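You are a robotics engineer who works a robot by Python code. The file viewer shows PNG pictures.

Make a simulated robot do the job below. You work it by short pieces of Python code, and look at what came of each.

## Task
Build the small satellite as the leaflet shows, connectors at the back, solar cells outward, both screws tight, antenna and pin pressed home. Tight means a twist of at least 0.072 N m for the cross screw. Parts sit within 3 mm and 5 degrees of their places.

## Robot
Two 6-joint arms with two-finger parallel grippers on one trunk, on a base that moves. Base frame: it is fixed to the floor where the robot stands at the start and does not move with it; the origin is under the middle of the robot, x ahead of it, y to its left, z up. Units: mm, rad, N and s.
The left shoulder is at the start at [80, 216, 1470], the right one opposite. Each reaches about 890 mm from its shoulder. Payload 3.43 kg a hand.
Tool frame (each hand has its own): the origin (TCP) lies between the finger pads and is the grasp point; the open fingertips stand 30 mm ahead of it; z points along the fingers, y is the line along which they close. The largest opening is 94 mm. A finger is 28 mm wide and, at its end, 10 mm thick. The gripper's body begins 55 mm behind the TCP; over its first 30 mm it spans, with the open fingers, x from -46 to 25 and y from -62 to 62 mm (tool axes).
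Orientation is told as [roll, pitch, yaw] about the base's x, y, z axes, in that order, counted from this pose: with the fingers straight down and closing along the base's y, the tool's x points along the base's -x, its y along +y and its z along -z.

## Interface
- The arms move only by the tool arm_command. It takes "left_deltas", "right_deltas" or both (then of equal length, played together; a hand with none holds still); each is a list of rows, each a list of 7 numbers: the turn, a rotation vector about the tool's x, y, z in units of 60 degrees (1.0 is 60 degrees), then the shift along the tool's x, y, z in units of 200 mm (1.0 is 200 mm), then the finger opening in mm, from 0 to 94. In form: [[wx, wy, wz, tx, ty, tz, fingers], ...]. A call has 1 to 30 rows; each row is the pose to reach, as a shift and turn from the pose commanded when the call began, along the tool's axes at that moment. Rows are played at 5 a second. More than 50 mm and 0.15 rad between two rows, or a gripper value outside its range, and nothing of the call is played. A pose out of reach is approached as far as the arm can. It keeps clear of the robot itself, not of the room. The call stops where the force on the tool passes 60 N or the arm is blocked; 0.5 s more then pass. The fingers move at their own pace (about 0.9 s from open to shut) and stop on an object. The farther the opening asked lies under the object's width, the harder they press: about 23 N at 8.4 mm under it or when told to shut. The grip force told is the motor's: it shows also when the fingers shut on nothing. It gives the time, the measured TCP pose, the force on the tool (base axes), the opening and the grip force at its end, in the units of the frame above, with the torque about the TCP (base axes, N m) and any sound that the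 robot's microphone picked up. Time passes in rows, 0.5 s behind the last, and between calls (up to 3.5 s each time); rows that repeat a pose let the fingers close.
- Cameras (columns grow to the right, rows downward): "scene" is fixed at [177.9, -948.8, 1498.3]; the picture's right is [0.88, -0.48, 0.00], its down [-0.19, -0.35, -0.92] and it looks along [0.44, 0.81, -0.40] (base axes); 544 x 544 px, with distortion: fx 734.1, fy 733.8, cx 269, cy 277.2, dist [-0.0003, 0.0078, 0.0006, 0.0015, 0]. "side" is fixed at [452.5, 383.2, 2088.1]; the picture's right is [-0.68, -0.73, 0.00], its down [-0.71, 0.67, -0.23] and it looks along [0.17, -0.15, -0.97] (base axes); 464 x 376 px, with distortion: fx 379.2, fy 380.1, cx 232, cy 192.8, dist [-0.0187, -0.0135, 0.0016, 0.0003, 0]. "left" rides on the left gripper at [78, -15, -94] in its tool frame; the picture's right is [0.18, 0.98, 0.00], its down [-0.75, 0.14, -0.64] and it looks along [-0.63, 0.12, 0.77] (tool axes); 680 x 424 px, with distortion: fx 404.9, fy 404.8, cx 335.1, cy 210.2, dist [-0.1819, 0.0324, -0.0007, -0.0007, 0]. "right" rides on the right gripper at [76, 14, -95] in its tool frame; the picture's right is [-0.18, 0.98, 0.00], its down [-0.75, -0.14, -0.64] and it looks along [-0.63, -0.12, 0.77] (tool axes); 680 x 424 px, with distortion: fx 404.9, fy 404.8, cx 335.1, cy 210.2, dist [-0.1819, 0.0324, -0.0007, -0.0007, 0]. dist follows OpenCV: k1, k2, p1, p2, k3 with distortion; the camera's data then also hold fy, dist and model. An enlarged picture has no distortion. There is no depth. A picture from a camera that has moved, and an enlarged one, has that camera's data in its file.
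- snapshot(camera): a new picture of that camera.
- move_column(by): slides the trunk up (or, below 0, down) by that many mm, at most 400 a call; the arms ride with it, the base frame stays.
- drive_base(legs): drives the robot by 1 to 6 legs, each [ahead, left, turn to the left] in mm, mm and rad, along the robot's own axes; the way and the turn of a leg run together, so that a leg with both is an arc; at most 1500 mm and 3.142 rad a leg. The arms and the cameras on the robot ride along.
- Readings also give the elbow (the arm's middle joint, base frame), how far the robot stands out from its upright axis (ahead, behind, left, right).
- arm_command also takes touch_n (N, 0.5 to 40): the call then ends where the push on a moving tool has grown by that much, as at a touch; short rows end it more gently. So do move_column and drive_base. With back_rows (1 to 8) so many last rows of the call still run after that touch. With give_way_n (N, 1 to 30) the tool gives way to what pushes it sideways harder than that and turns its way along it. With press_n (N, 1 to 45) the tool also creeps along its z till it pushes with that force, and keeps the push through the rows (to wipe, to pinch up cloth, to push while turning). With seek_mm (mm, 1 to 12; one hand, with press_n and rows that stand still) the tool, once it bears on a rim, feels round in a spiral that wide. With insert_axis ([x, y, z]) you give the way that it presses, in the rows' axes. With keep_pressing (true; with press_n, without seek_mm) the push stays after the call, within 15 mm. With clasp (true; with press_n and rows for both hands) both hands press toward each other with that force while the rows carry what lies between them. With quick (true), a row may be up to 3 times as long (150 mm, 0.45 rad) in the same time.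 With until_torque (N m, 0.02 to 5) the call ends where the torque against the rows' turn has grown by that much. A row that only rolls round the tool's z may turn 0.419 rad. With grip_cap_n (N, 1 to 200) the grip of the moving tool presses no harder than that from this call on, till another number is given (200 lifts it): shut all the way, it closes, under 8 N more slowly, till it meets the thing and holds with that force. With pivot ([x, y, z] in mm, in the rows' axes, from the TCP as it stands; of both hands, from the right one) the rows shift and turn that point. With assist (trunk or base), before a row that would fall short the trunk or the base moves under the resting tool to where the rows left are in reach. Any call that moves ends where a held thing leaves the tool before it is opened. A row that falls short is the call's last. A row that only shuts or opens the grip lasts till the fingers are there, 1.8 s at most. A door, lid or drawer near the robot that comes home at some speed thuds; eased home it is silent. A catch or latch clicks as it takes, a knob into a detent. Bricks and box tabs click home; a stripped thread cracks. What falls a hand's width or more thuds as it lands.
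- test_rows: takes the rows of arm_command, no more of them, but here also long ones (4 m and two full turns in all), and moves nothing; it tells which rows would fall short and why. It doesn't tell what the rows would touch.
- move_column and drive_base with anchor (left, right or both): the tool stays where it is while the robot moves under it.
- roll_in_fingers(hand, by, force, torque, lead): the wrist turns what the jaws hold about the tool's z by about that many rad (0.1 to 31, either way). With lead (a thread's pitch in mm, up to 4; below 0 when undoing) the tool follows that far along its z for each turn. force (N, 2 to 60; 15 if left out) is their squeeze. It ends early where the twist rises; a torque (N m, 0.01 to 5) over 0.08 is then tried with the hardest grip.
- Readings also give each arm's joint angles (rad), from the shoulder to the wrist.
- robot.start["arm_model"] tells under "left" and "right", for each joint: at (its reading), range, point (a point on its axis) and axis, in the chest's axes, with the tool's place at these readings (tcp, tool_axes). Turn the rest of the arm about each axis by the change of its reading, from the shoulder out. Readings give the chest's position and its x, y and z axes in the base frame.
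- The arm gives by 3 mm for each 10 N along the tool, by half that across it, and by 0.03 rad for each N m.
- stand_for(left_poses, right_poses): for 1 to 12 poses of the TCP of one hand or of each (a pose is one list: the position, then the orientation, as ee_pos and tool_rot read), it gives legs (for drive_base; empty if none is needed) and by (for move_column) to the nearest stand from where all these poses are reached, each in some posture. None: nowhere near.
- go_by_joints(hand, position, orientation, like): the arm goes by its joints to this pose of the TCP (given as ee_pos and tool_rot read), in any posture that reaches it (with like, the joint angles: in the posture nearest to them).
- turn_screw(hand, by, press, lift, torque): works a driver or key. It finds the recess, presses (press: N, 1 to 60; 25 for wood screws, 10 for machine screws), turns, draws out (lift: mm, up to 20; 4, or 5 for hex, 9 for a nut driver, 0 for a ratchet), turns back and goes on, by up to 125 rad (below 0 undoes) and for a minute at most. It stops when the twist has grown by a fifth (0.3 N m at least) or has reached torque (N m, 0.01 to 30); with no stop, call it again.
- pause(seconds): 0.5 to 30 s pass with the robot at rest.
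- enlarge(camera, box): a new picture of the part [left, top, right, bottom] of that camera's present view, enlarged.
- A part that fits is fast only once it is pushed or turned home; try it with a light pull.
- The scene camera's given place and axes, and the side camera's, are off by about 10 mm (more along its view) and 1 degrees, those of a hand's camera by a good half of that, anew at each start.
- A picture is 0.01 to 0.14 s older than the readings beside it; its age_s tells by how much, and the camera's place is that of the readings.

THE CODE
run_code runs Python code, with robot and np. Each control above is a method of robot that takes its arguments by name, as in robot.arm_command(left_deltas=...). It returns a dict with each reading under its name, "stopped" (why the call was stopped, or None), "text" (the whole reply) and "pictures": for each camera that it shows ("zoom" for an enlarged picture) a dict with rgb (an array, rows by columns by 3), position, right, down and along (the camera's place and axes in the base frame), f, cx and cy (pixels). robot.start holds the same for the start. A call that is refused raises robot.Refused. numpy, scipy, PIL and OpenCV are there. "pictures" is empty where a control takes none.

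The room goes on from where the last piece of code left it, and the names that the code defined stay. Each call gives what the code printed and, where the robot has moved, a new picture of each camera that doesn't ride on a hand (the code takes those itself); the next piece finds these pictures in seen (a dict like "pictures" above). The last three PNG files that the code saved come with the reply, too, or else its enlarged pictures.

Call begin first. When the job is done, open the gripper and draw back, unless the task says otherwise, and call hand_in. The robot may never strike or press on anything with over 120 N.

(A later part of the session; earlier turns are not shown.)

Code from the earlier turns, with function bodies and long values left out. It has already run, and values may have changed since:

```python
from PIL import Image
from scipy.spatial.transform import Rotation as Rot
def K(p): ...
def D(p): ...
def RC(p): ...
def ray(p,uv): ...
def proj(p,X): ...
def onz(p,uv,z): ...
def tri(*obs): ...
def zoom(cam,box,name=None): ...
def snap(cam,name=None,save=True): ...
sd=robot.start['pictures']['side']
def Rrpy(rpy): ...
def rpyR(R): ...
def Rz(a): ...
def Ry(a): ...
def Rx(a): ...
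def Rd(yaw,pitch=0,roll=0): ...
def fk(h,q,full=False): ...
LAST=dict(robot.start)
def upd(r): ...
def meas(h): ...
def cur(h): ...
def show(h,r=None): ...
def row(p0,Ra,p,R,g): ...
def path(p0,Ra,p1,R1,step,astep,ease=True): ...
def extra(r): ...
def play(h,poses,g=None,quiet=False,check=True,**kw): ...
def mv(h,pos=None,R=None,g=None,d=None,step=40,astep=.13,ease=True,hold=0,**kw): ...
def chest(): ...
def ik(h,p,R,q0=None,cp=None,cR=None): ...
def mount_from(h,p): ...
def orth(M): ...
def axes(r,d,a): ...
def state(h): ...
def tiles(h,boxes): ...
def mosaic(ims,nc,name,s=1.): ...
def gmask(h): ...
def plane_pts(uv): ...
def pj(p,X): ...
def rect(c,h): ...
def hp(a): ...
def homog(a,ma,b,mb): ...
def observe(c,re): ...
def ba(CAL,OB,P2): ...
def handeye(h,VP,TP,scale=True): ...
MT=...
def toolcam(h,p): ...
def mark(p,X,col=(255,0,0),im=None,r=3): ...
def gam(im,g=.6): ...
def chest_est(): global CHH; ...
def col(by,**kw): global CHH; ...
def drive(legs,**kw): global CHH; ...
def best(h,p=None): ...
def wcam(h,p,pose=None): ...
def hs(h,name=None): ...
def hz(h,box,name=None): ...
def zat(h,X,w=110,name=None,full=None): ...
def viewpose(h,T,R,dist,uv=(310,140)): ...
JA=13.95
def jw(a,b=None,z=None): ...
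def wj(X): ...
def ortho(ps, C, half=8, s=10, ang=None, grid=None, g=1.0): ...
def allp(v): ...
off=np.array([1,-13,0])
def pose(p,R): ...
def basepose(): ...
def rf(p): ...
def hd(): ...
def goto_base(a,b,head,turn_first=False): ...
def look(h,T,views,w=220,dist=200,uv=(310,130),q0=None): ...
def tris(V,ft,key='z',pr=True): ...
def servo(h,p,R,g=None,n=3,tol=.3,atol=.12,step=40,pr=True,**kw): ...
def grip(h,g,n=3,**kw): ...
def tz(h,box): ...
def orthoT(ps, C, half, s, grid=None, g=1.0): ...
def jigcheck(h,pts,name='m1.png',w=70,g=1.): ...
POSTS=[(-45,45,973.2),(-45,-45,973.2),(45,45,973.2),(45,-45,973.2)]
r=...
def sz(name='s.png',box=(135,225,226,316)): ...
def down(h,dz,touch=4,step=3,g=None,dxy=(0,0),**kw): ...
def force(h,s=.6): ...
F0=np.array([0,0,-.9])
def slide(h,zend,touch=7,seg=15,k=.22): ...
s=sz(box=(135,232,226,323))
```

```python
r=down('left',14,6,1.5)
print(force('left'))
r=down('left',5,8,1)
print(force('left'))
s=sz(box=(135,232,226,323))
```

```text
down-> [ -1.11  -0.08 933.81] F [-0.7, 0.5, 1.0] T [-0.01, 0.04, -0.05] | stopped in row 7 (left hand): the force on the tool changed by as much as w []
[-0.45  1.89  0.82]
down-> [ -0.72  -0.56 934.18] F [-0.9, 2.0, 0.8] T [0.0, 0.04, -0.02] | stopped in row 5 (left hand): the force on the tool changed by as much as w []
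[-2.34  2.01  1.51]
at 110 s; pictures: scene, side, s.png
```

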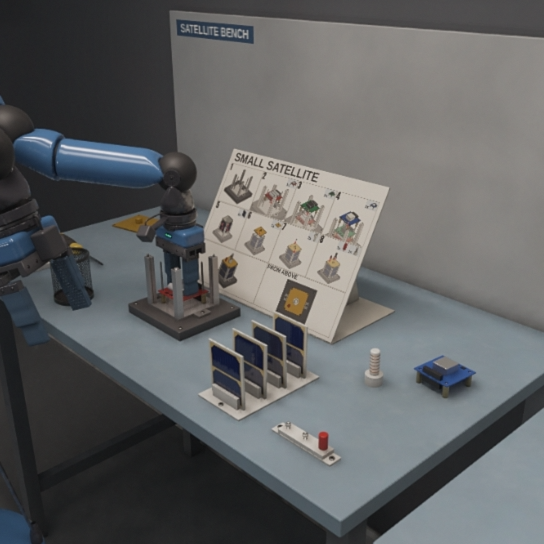

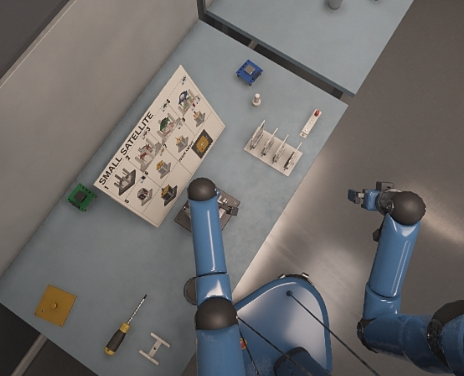

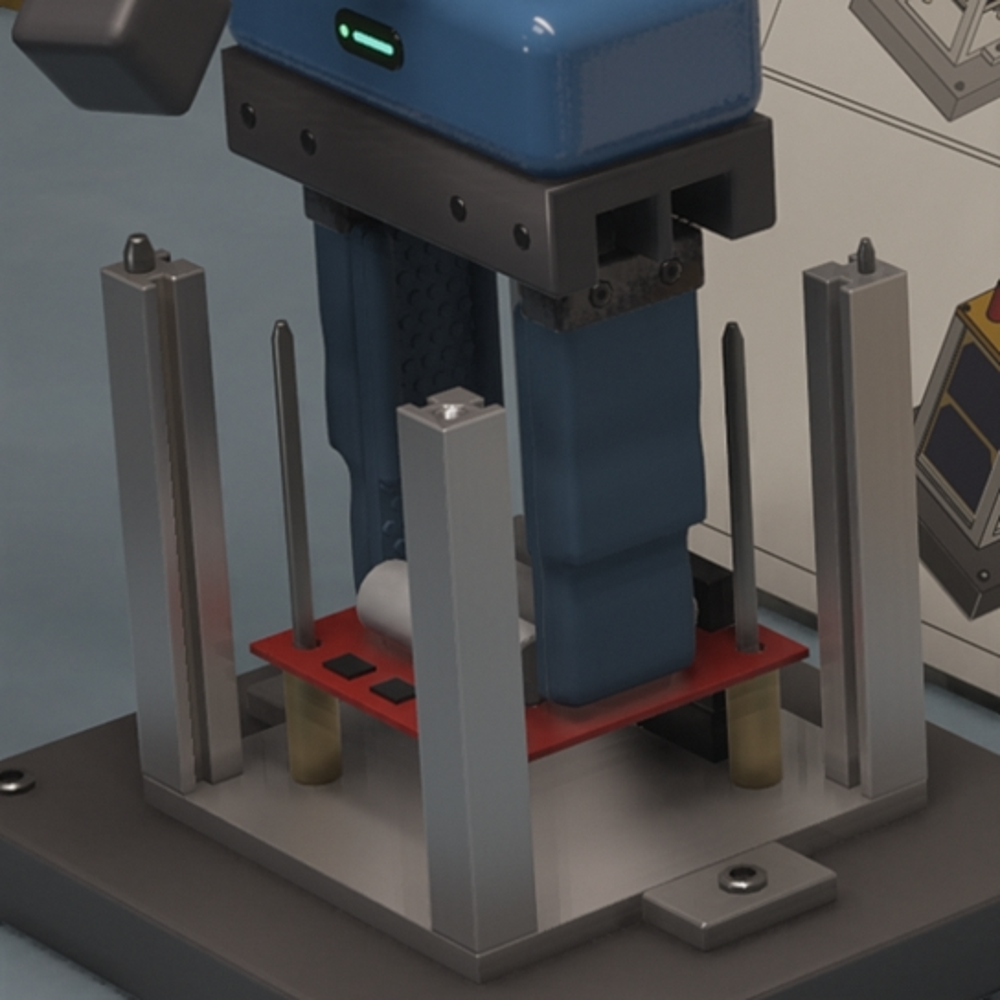

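```python
grip('left',54,n=4)
mv('left',d=(0,0,100),step=25,quiet=True)
mv('left',jw(-40,0,1050),Rd(JA),g=94,quiet=True,hold=2)
z=hz('left',[150,0,490,260],'z')
jigcheck('left',POSTS+[(-28,28,901.3),(-28,-28,901.3)])
```

```text
grip 54.1 0.1 F [-0.6, -0.1, 0.3] T [0.0, 0.02, 0.01] None []
at 114 s; pictures: scene, side, z.png, m1.png
```

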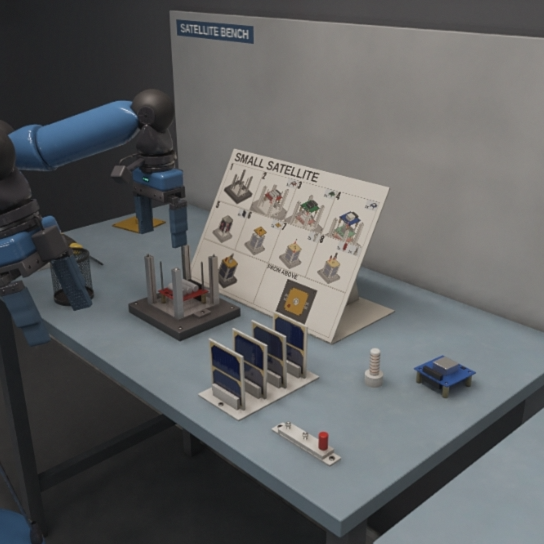

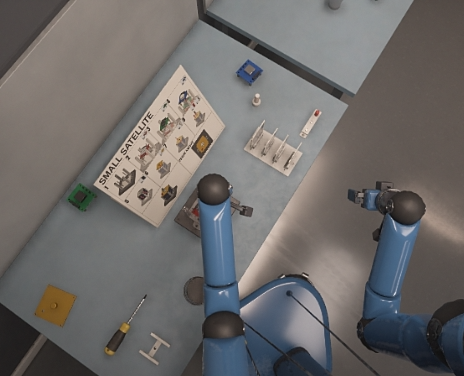

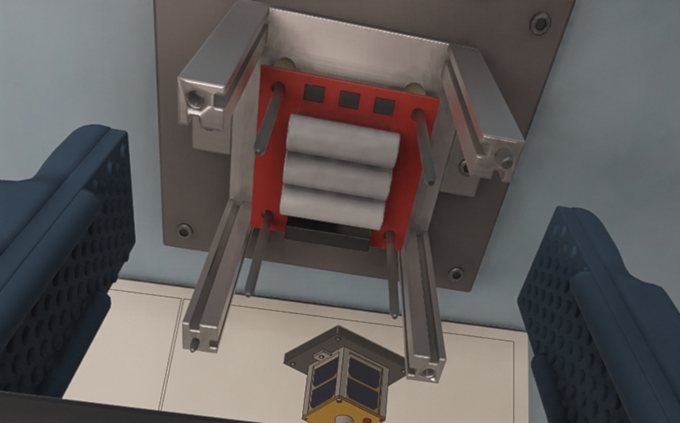

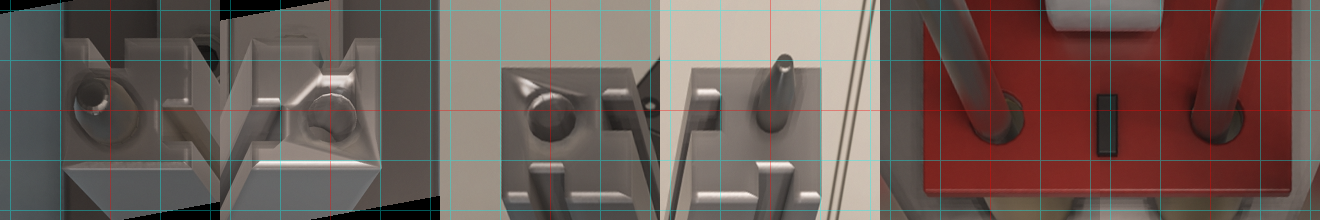

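```python
mv('left',jw(20,330,1070),Rd(JA,-10),quiet=True)
cp,cR=chest_est()
for z in(150,250,350,450):
    a=onz(sd,(354,249),z)+off;b=cR.T@(onz(sd,(289.5,293),z)+off-cp*[1,1,0]);c=cR.T@(onz(sd,(231,314),z)+off-cp*[1,1,0]);print(z,a,b,c)
print(LAST['stands out'])
zoom('side',[190,240,400,376])
```

```text
150 [ 144.98 -190.44  150.  ] [ 149.58 -167.81  150.01] [220.59 129.79 150.02]
250 [ 160.9  -161.51  250.  ] [ 159.91 -156.98  250.01] [227.25 125.26 250.02]
350 [ 176.82 -132.58  350.  ] [ 170.24 -146.15  350.01] [233.91 120.74 350.03]
450 [ 192.73 -103.65  450.  ] [ 180.56 -135.32  450.02] [240.58 116.22 450.03]
[497.0, 370.0, 360.0, 461.0]
at 117 s; pictures: scene, side, 262_zoom.png
```

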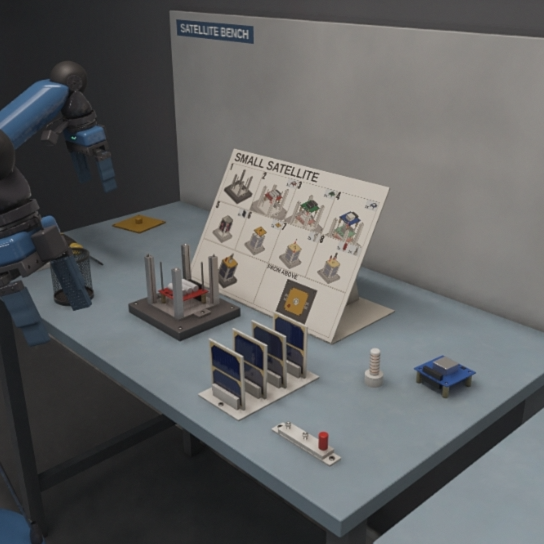

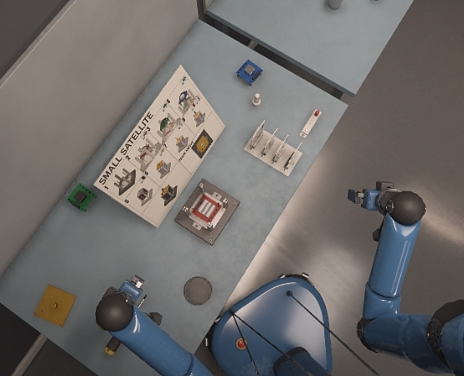

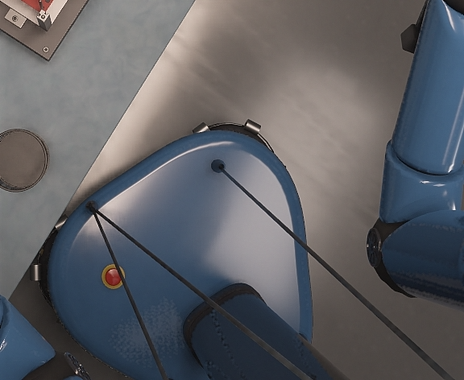

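```python
mv('left',jw(-40,480,1070),Rd(JA+20,-15),quiet=True)
goto_base(-462,240,-45,turn_first=True)
show('left');print(wj(best('left')[0]),wj(best('right')[0]))
mv('left',jw(150,320,1060),Rd(JA-10,-15),quiet=True)
col(-170)
cp,cR=chest_est();print('shoulder',wj(cp+cR@[80,216,0]))
for P in[(366,188,908),(366,188,960)]: 
    q,e=ik('left',jw(P),Rd(JA));print(q,e,[wj(cp+cR@x) for x in fk('left',q,True)[2][3:6]])
f=hs('left','f')
```

```text
base [161.2, 397.8, -0.544] chest [164.2, 397.2, 1486.6] None []
base in jig [-457.7   238.78] -45.08079914775442
left pos [664.5, 569.4, 1067.0] rpy° [ -0.29 -14.9   13.58] F [0.1, 0.4, -0.8] T [0.04, 0.01, 0.02] w 94.0 g 0.0 q [0.609, -0.145, 0.0, 2.297, -0.042, -1.89, 0.152] | stop: None
[  69.44  285.5  1066.99] [-508.67 -278.9  1089.47]
chest [161.0, 397.4, 1318.8] None []
shoulder [-251.31  335.59 1318.8 ]
[ 0.55  0.95  0.    0.66  0.   -1.61  0.23] 0.0 [array([  55.9 ,  262.02, 1138.26]), array([ 156.09,  238.16, 1105.01]), array([ 365.89,  188.02, 1113.  ])]
[ 0.55  0.95  0.    0.82  0.   -1.77  0.23] 0.0 [array([  56.  ,  261.99, 1138.45]), array([ 160.1 ,  237.2 , 1122.27]), array([ 365.89,  188.02, 1165.  ])]
at 126 s; pictures: scene, side, f.png
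```

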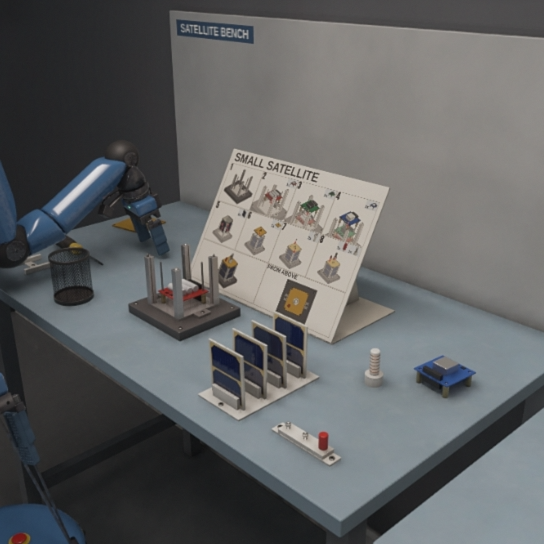

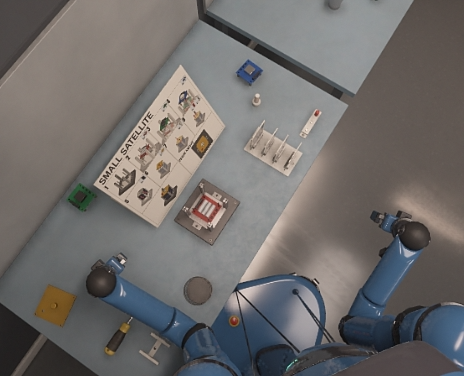

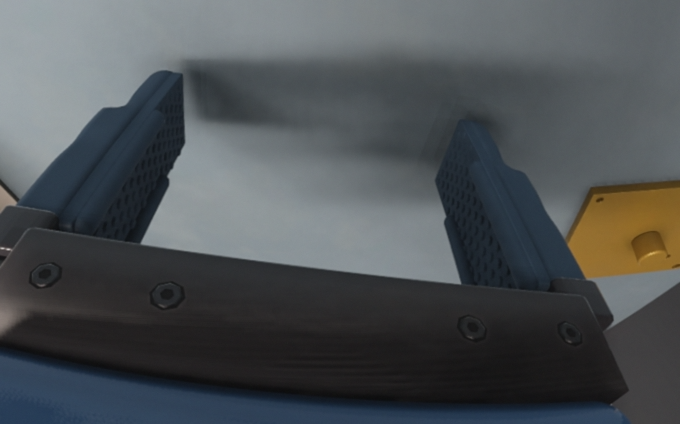

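```python
show('left');print(wj(best('left')[0]))
mv('left',d=(0,0,90),quiet=True)
G0=jw(366,188,875)
for v in [(0,-10,0,210),(-25,-15,0,210),(-45,-10,0,210),(0,-30,0,210),(20,-5,0,200)]:
    R=Rd(JA+v[0],*v[1:3]);p=viewpose('left',G0,R,v[3],(310,130));q,e=ik('left',p,R);cp,cR=chest_est()
    print(v,wj(p),'cam',wj(p+R@MT['left'][0]),'wrist',wj(p-205*R[:,2]),e)
```

```text
left pos [731.1, 621.6, 893.5] rpy° [  0.11 -15.3    3.95] F [0.1, -0.3, 0.8] T [-0.01, 0.01, 0.05] w 94.0 g 0.1 q [0.773, 0.049, 0.0, 2.063, 0.042, -1.848, -0.145] | stop: None
[147.03 320.73 893.24]
(0, -10, 0, 210) [318.75 189.16 954.91] cam [ 233.12  181.68 1037.49] wrist [ 283.16  189.16 1156.79] 0.0
(-25, -15, 0, 210) [317.52 211.89 950.49] cam [ 230.52  244.2  1025.29] wrist [ 269.44  234.31 1148.5 ] 0.0
(-45, -10, 0, 210) [333.41 222.23 954.91] cam [ 267.57  277.49 1037.49] wrist [ 308.24  247.4  1156.79] 0.0
(0, -30, 0, 210) [294.27 189.16 933.93] cam [185.56 181.68 982.24] wrist [ 191.77  189.16 1111.47] 0.0
(20, -5, 0, 200) [333.1  177.59 950.46] cam [ 262.26  143.84 1040.19] wrist [ 316.32  171.48 1154.68] 0.0
at 127 s; pictures: scene, side
```

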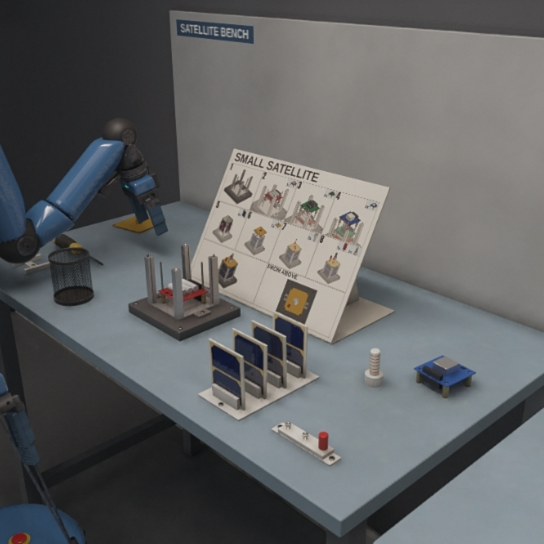

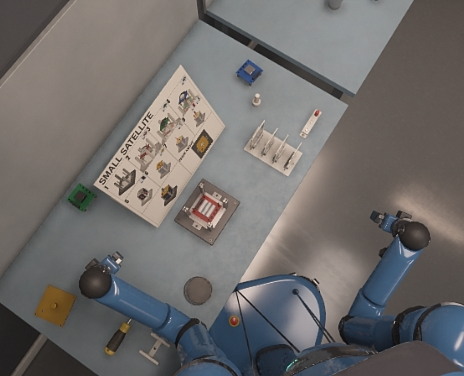

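```python
GV=look('left',G0,[(-30,-30,0,220),(-28,-10,0,220),(-65,-10,0,220)],w=340)
mosaic([v['z']['rgb'] for v in GV]+[GV[1]['full']['rgb']],2,'m1.png')
```

```text
at 132 s; pictures: scene, side, m1.png
```

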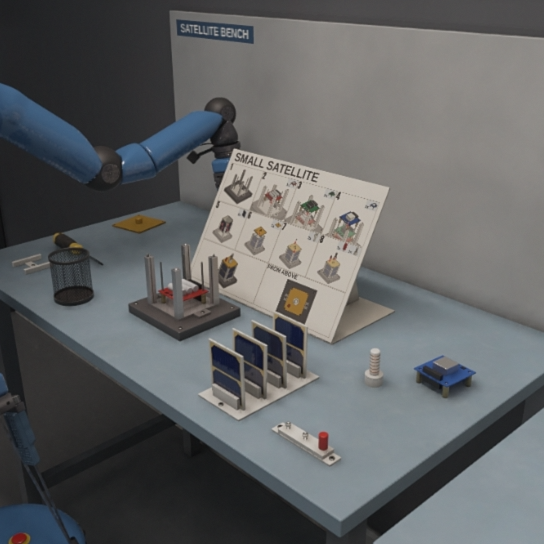

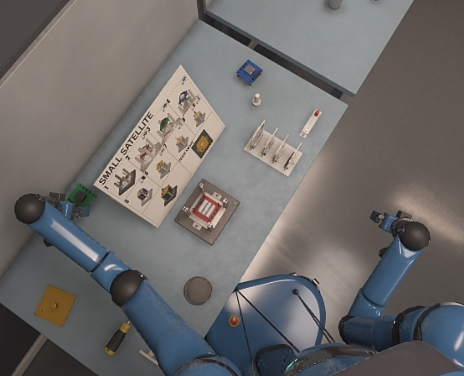

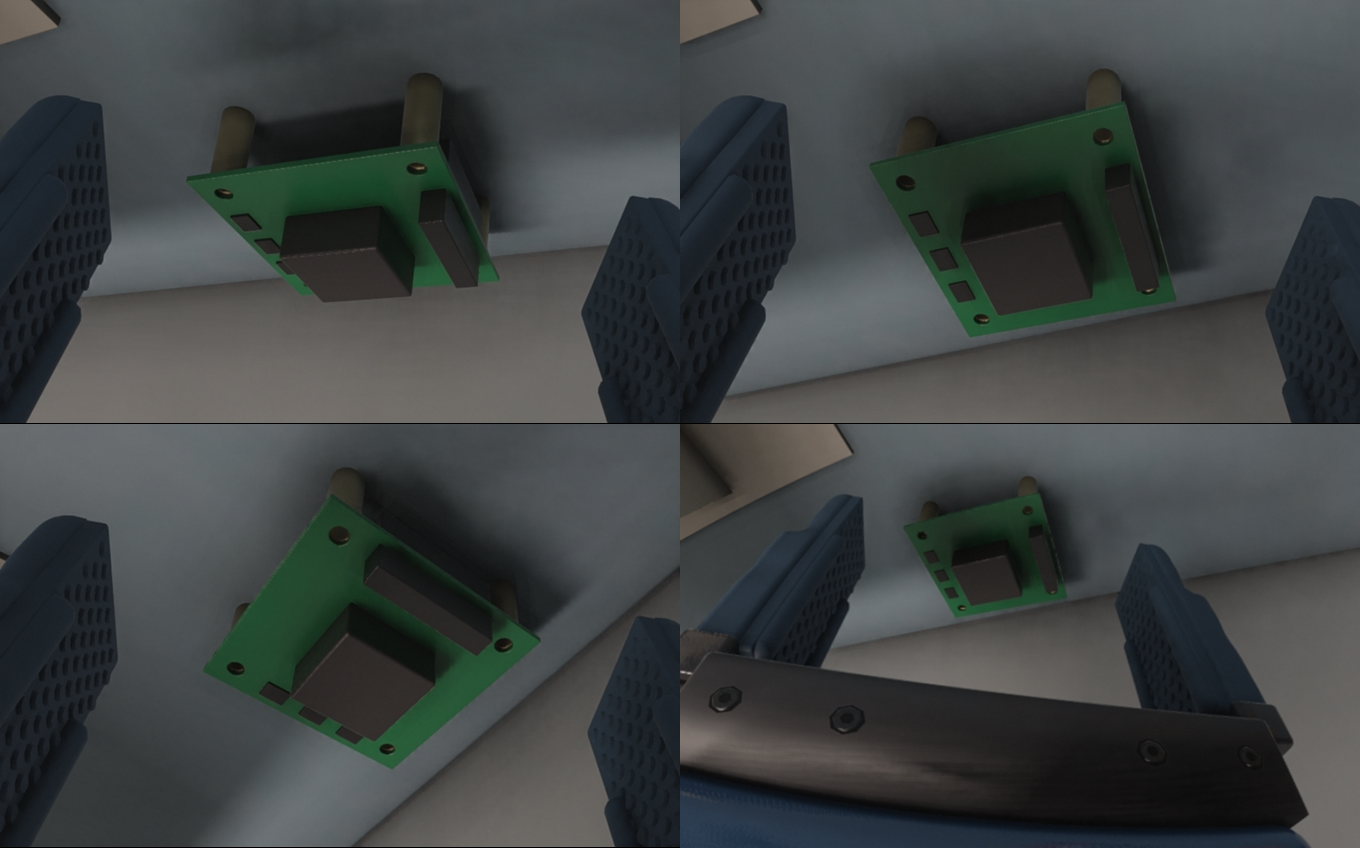

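```python
GF=tris(GV,{'hFR':{0:(224,193),1:(226,183),2:(236,244)},'hFL':{0:(417,169),1:(423,137),2:(339,111)},'hBR':{1:(302,319),2:(388,324)},
'cFR':{0:(187,179),1:(189,164),2:(204,245)},'cFL':{0:(438,146),1:(443,104),2:(332,72)},'cBR':{0:(303,296),1:(291,337),2:(393,345)},'cBL':{0:(499,280),1:(495,301),2:(539,214)},
'bFR':{0:(279,257),1:(281,241),2:(290,277)},'bFL':{0:(376,247),1:(382,221),2:(349,212)},'bBR':{0:(323,301),1:(320,314),2:(376,316)},'bBL':{0:(411,295),1:(413,296),2:(435,258)}})
print('wall',wj(onz(GV[0]['z'],(600,247),850.3)),wj(onz(GV[0]['z'],(100,296),850.3)),wj(onz(GV[1]['z'],(100,386),850.3)))
print('leaflet foot corner',wj(onz(GV[0]['z'],(60,25),851)),wj(onz(GV[1]['z'],(82,13),851)))
C=np.mean([GF[k] for k in('cFR','cFL','cBR','cBL')],0);print(wj(C))
mosaic([ortho(v['z'],C,45,5,grid=10,g=.7) for v in GV],3,'m1.png')
```

```text
hFR [343.24 161.06 874.63] [0.21, 0.05, 0.26]
hFL [344.74 216.98 875.02] [0.31, 0.05, 0.33]
hBR [399.6  159.23 873.95] [0.15, 0.15]
cFR [335.72 153.93 873.73] [0.36, 0.34, 0.39]
cFL [338.01 224.39 874.22] [0.34, 0.38, 0.37]
cBR [406.08 152.57 875.09] [0.23, 0.19, 0.22]
cBL [407.63 222.56 874.83] [0.22, 0.57, 0.76]
bFR [356.98 172.85 888.5 ] [0.13, 0.86, 0.81]
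bFL [358.61 201.46 887.64] [0.19, 0.56, 0.44]
bBR [386.48 172.31 887.78] [0.59, 0.26, 0.39]
bBL [386.37 201.79 888.31] [0.57, 0.13, 0.47]
wall [436.43 250.44 850.3 ] [435.95  27.72 850.3 ] [436.47  46.87 850.3 ]
leaflet foot corner [299.63 137.13 851.  ] [299.09 137.89 851.  ]
[371.86 188.36 874.47]
at 132 s; pictures: m1.png
```

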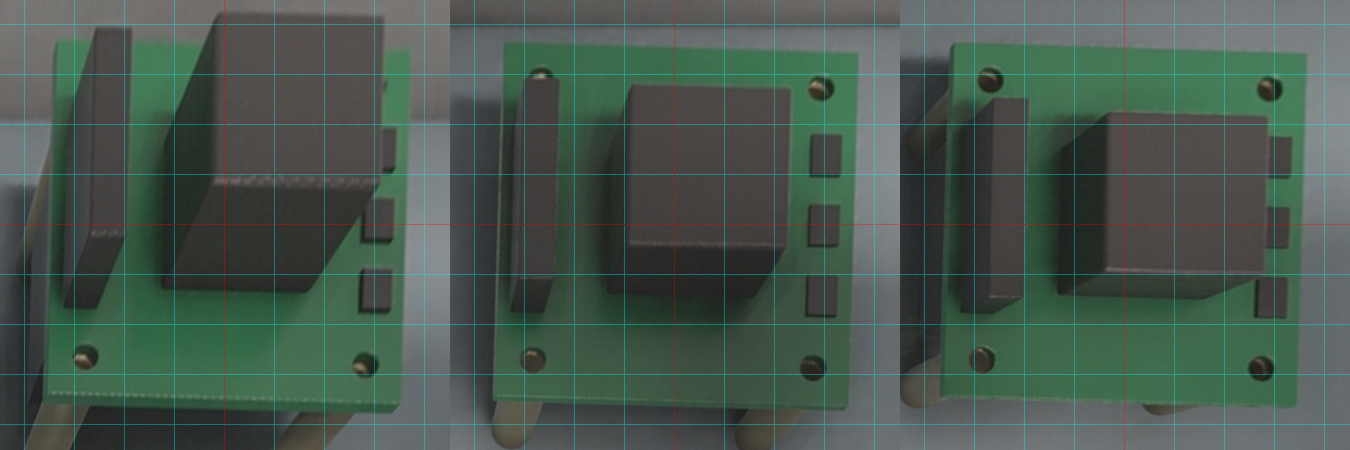

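```python
GC=jw(371.9,188.3,874.6);GA=JA-1.6
r=mv('left',jw(335,235,960),Rd(GA),g=84,quiet=True);print(r['stopped'])
r=mv('left',GC+[0,0,70],Rd(GA),quiet=True,touch_n=8);print(r['stopped'])
servo('left',GC+[0,0,45],Rd(GA),step=15,n=2,touch_n=8)
f=hs('left','f');zoom('side',[40,150,140,240])
```

```text
None
None
servo 2 jig [371.16 187.1  920.28] err [ 0.74  1.2  -0.68] rot err [-0.12 -0.22  0.1 ] F [0.2, -0.2, -1.1]
at 140 s; pictures: scene, side, f.png
```

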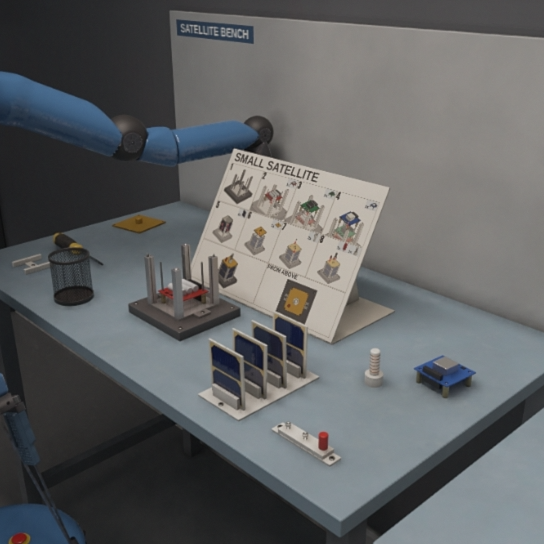

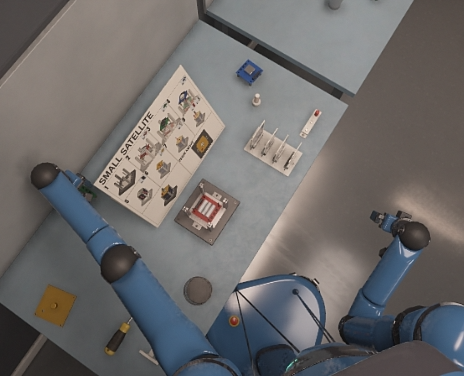

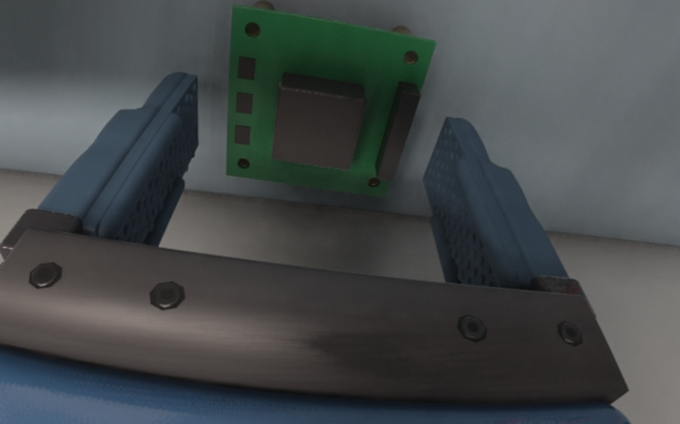

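```python
def servo(h,p,R,g=None,n=3,tol=.35,atol=.15,step=40,pr=True,gain=.6,**kw):
    p=np.array(p,float);r=None
    for i in range(n+1):
        pb,Rb=best(h);pc,Rc=cur(h)
        e=p-pb;er=Rot.from_matrix(R@Rb.T).as_rotvec()
        if (i==n or (np.abs(e).max()<tol and np.degrees(np.abs(er).max())<atol)) and (i>0 or g is None): break
        k=1 if np.linalg.norm(e)>3 else gain; ka=1 if np.degrees(np.linalg.norm(er))>1.2 else gain
        r=mv(h,pc+k*e,Rot.from_rotvec(ka*er).as_matrix()@Rc,g=g,quiet=True,step=step,hold=1,**kw)
        if r['stopped']: print('STOP',r['stopped']);break
    pb,Rb=best(h)
    if pr: print('servo',i,'jig',wj(pb),'err',wj(p)-wj(pb),'rot err',np.degrees(Rot.from_matrix(R@Rb.T).as_rotvec()),'F',LAST[h+'_ft_force'])
    return r
servo('left',GC+[0,0,23],Rd(GA),step=10,touch_n=6)
b0=tz('left',[170,0,490,240])
grip('left',0,n=5)
b1=tz('left',[170,0,490,240])
mv('left',d=(0,0,20),step=10,hold=2)
b2=tz('left',[170,0,490,240])
mosaic([orthoT(b,(0,0,23),42,5,grid=7,g=.7) for b in(b0,b1,b2)],3,'m1.png')
Image.fromarray(gam(b2['rgb'],.7)).save('z.png')
```

```text
servo 3 jig [371.76 190.37 897.59] err [ 0.14 -2.07  0.01] rot err [ 0.12  0.24 -0.01] F [0.0, -0.4, 0.9]
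grip 70.2 23.3 F [0.4, -0.3, 2.0] T [-0.02, 0.03, 0.02] None []
left pos [981.9, 550.2, 918.8] rpy° [-0.11 -0.29 12.78] F [1.1, 0.9, -0.2] T [-0.03, -0.02, 0.02] w 70.2 g 23.3 q [0.557, 0.981, 0.0, 0.628, 0.002, -1.606, 0.208] | stop: None
["left joints allow a turn about the tool's z of: [3.142, -2.793]"]
at 146 s; pictures: scene, side, m1.png, z.png
```

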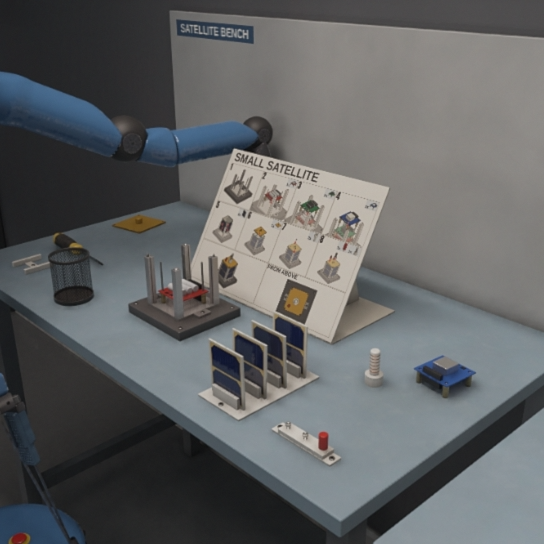

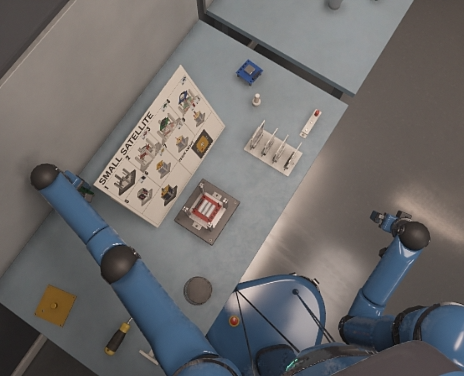

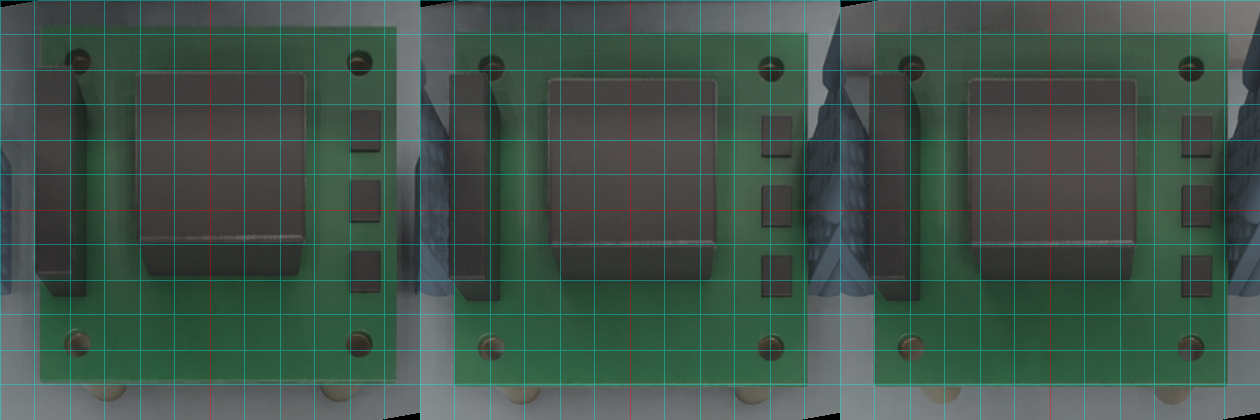

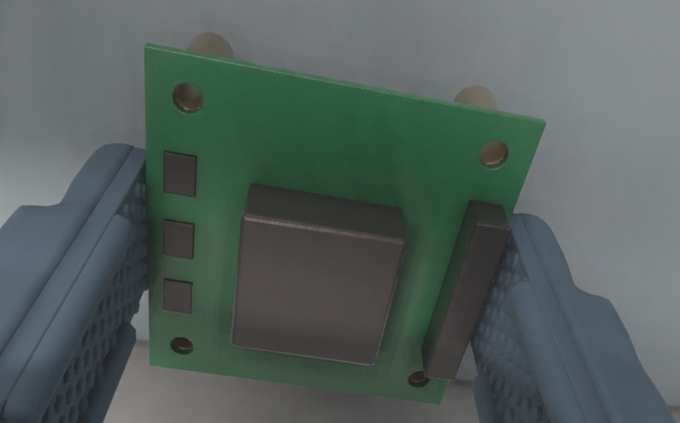

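```python
mv('left',jw(365,200,965),Rd(GA),quiet=True)
mv('left',jw(310,260,975),Rd(GA),quiet=True)
col(100)
mv('left',jw(180,330,1040),Rd(JA-20,-5),quiet=True)
col(70)
mv('left',jw(110,330,1060),Rd(JA-45,-5),quiet=True)
goto_base(-514,258,-25)
show('left');print(wj(best('left')[0]))
mv('left',jw(20,300,1060),Rd(JA-90),quiet=True)
mv('left',jw(0,0,1050),Rd(JA-90),quiet=True,hold=2)
f=hs('left','f')
print(ik('left',jw(0,0,949),Rd(JA-90)))
```

```text
chest [161.3, 396.4, 1416.6] None []
chest [158.6, 398.4, 1485.4] None []
base [110.1, 401.2, -0.197] chest [107.8, 404.3, 1488.0] None []
base in jig [-510.73  259.27] -25.15992425267832
left pos [739.0, 851.7, 1136.5] rpy° [-0.29 -0.52 31.11] F [-0.1, 0.4, -0.3] T [0.0, 0.01, 0.0] w 70.2 g 22.6 q [0.656, 0.714, 0.0, 1.311, 0.003, -2.011, 0.084] | stop: None
[ 209.47  541.94 1137.53]
(array([-0.44,  0.58,  0.  ,  0.95,  0.  , -1.53, -0.69]), 0.0)
at 157 s; pictures: scene, side, f.png
```

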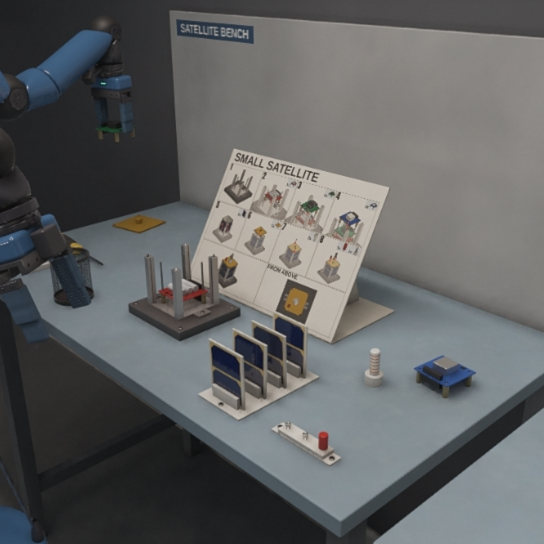

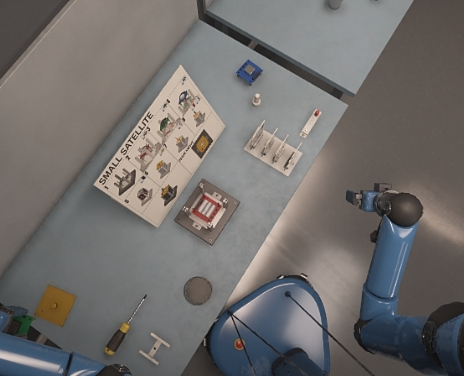

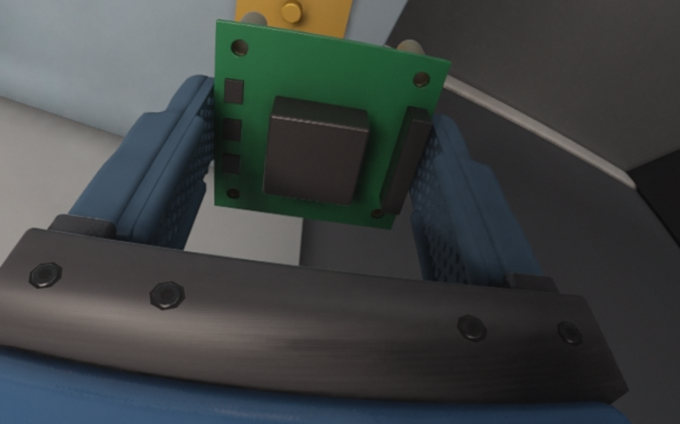

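```python
print(LAST['stopped']);show('left')
class Halt(Exception): pass
_play=play
def reach(h,poses):
    q=None;worst=0
    for p,R in poses[::2]+[poses[-1]]:
        q,e=ik(h,p,R,q0=q);worst=max(worst,e)
    return worst,q
def play(h,poses,g=None,quiet=False,check=True,**kw):
    if check and len(poses)>2 and np.linalg.norm(poses[-1][0]-poses[0][0])+200*np.linalg.norm(poses[-1][1]-poses[0][1])>20:
        e0=ik(h,*cur(h))[1];w,q=reach(h,poses)
        if w>max(1.,e0+.3): raise Halt(f'unreachable {w} {q}')
    r=_play(h,poses,g,quiet,**kw)
    if r['stopped'] and not any(k in kw for k in('touch_n','press_n','until_torque')): raise Halt(r['stopped'])
    if r['stopped'] and quiet and 'changed by as much' not in r['stopped']: print('STOP:',r['stopped'])
    return r
p,R=cur('left');print(wj(p))
mv('left',d=(0,0,-80))
mv('left',jw(60,330,1050),Rd(JA-30,-8))
mv('left',jw(0,150,1050),Rd(JA-90))
mv('left',jw(0,0,1045),Rd(JA-90),hold=2)
f=hs('left','f')
```

```text
None
left pos [737.2, 839.0, 1133.1] rpy° [ 0.06 -1.15 27.5 ] F [1.0, 0.7, -0.1] T [0.01, 0.03, 0.01] w 70.2 g 22.8 q [0.635, 0.688, 0.0, 1.342, -0.002, -2.009, 0.038] | stop: None
[ 204.9   529.42 1133.1 ]
left pos [736.1, 836.5, 1051.5] rpy° [-0.06 -1.15 27.5 ] F [-1.5, -0.5, -0.6] T [0.02, 0.01, 0.04] w 70.2 g 22.9 q [0.632, 0.62, 0.0, 1.203, -0.002, -1.803, 0.044] | stop: None
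["left joints allow a turn about the tool's z of: [2.967, -2.967]"]
left pos [643.1, 609.7, 1051.5] rpy° [ -0.29  -8.02 -16.1 ] F [-0.3, -0.1, 0.4] T [0.01, 0.02, -0.01] w 70.2 g 22.8 q [0.248, 0.159, 0.0, 1.915, 0.054, -1.943, -0.312] | stop: None
["left joints allow a turn about the tool's z of: [2.618, -3.316]"]
Traceback (most recent call last):
  File "code41", line 21, in <module>
    mv('left',jw(0,150,1050),Rd(JA-90))
    ~~^^^^^^^^^^^^^^^^^^^^^^^^^^^^^^^^^
  File "code9", line 48, in mv
    return play(h,ps,g,**kw)
  File "code41", line 13, in play
    if w>max(1.,e0+.3): raise Halt(f'unreachable {w} {q}')
                        ^^^^^^^^^^^^^^^^^^^^^^^^^^^^^^^^^^
Halt: unreachable 3.1 [-0.22  0.28  0.    1.74  0.   -2.01 -0.91]
at 160 s; pictures: scene, side
```

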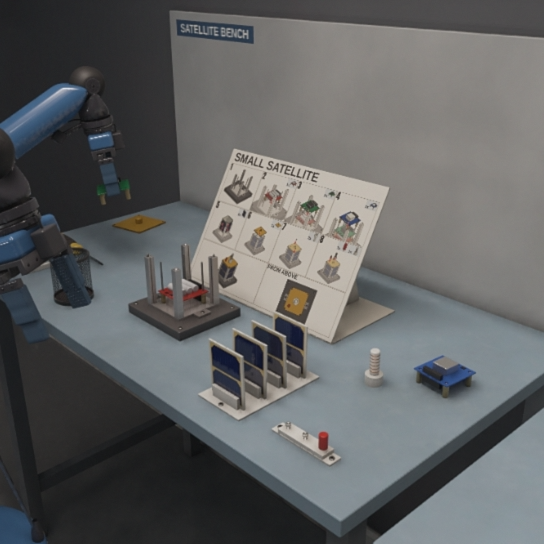

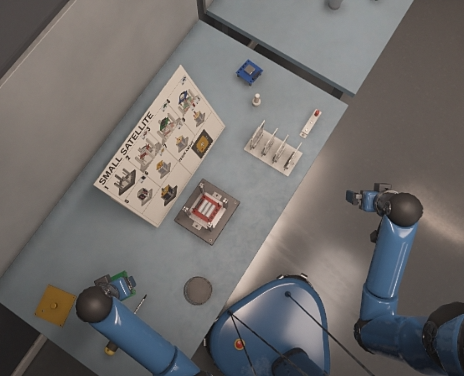

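```python
_play2=play
def play(h,poses,g=None,quiet=False,check=True,**kw):
    r=_play2(h,poses,g,quiet,check,**kw)
    if not r['stopped'] and not any(k in kw for k in('press_n','give_way_n')) and np.linalg.norm(meas(h)[0]-poses[-1][0])>8: raise Halt('short: '+str(extra(r)))
    return r
mv('left',jw(50,150,1045),Rd(JA-90),quiet=True)
mv('left',jw(0,0,1042),Rd(JA-90),quiet=True)
servo('left',jw(0,0.3,1014),Rd(JA-90),step=15,touch_n=5)
z=hz('left',[190,0,470,150],'z');s=sz()
```

```text
servo 3 jig [   0.33    0.23 1013.62] err [-0.33  0.07  0.38] rot err [ 0.   -0.29  0.1 ] F [-0.6, 0.3, 0.1]
at 168 s; pictures: scene, side, z.png, s.png
```

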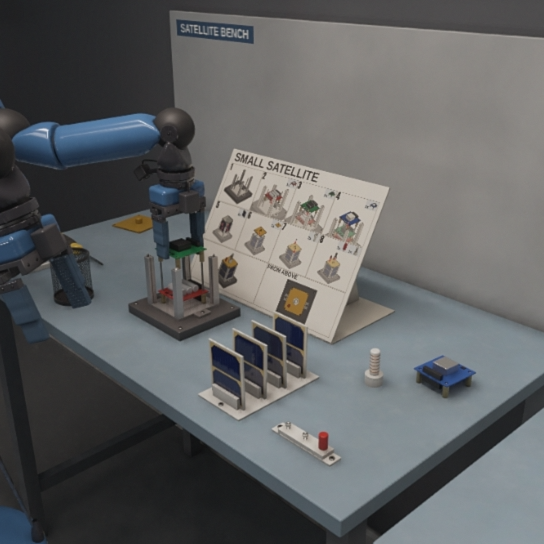

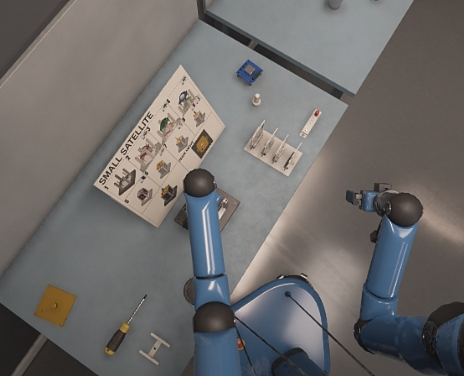

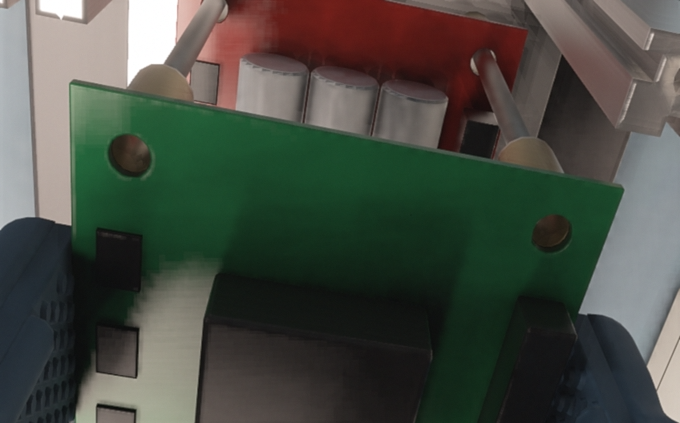

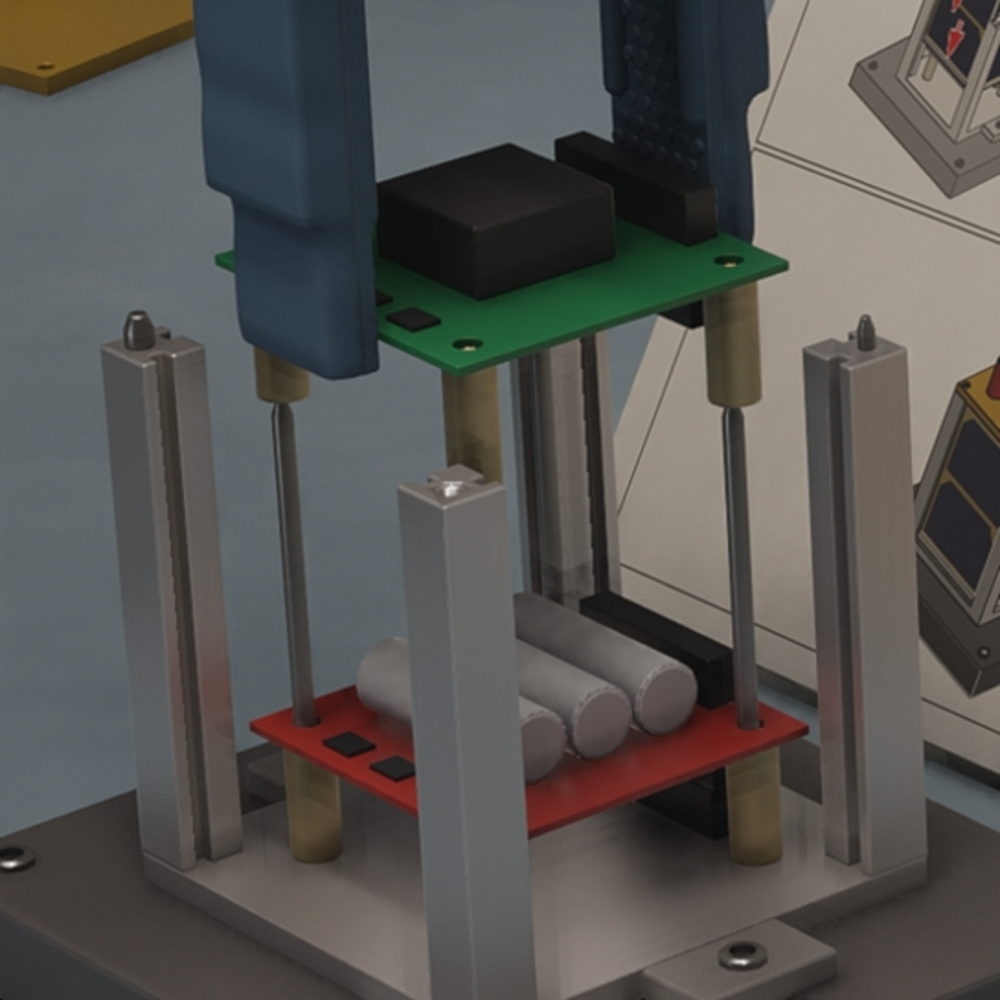

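```python
r=down('left',14,4,2)
F0=np.array([0,0,-.5])
slide('left',953)
s=sz(box=(135,232,226,323))
```

```text
down-> [   0.55   -0.07 1001.33] F [-0.2, 0.5, 1.2] T [0.05, 0.04, 0.04] |  []
down-> [  0.43   0.21 985.25] F [-0.1, 0.1, -0.3] T [0.04, 0.0, 0.04] |  []
down-> [  0.6    0.31 969.48] F [-0.4, 0.6, -1.2] T [0.0, 0.02, 0.03] |  []
down-> [  0.61   0.26 954.78] F [-0.7, 0.2, -0.9] T [0.04, 0.05, 0.0] |  []
down-> [  0.35  -0.27 954.15] F [-0.2, 0.0, 0.2] T [-0.01, 0.0, 0.01] |  []
down-> [  0.59   1.05 952.34] F [-0.1, -0.2, -0.7] T [0.0, -0.02, -0.02] |  []
end 951.9769532661165 [-0.55  0.2  -0.01]
at 179 s; pictures: scene, side, s.png
```

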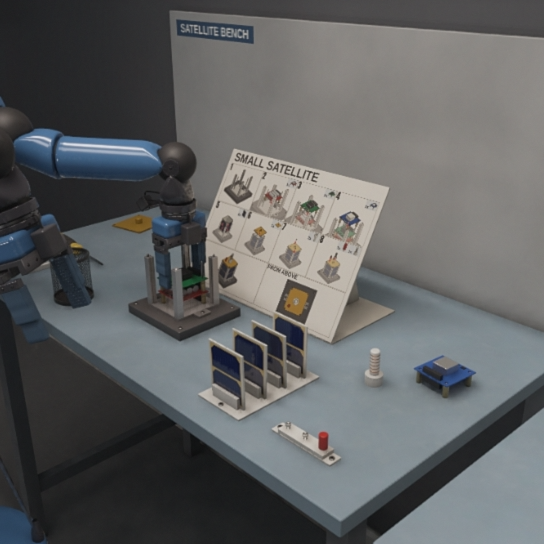

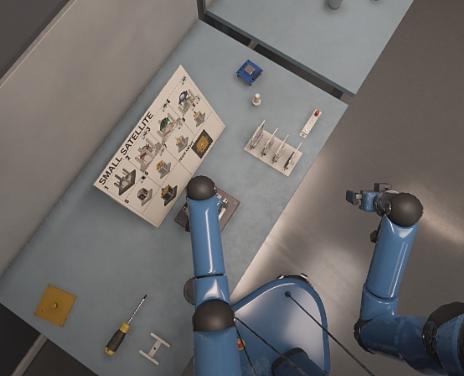

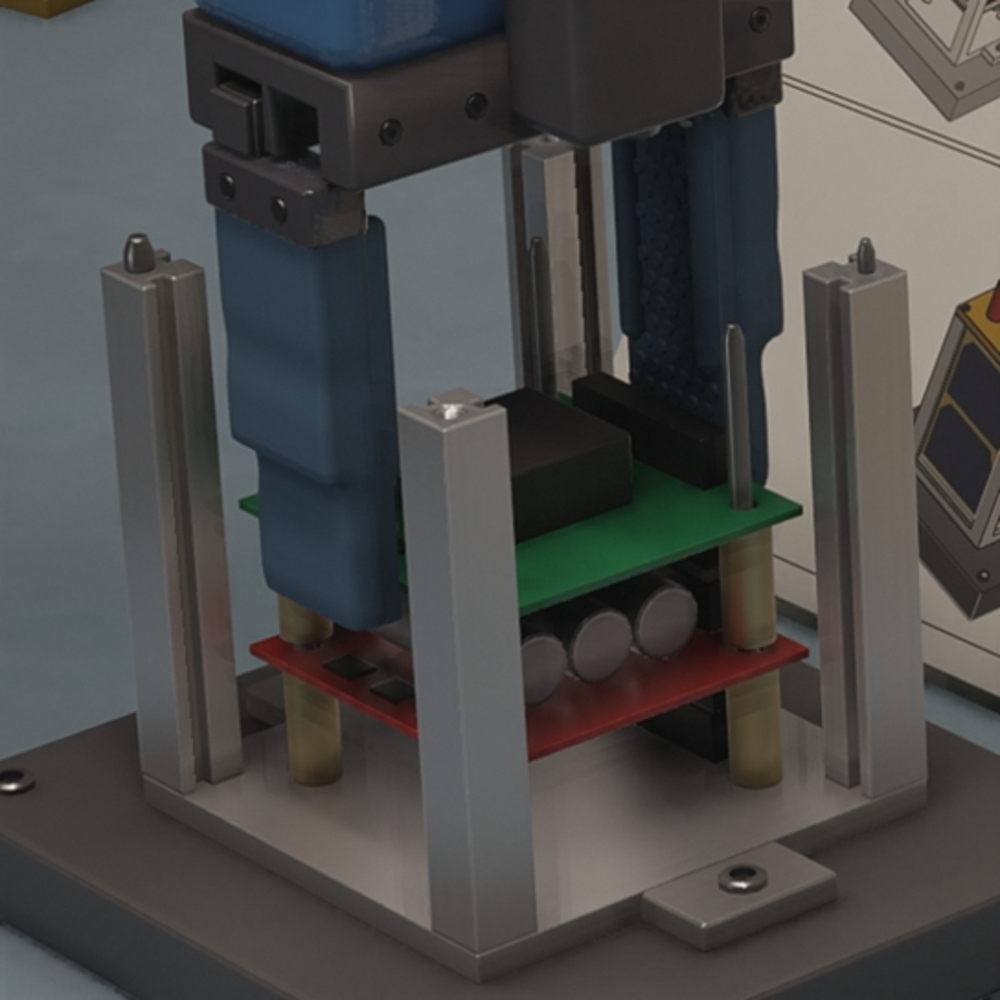

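```python
r=down('left',8,7,1)
print(force('left'))
grip('left',82,n=4)
mv('left',d=(0,0,95),step=25,quiet=True)
s=sz(box=(135,232,226,323))
```

```text
down-> [  0.29   0.54 950.97] F [-0.1, 1.1, 0.7] T [-0.02, -0.03, 0.0] | stopped in row 7 (left hand): the force on the tool changed by as much as w []
[0.1  0.37 0.65]
grip 82.5 0.1 F [0.3, 0.5, 0.2] T [-0.03, 0.0, 0.02] None []
at 185 s; pictures: scene, side, s.png
```

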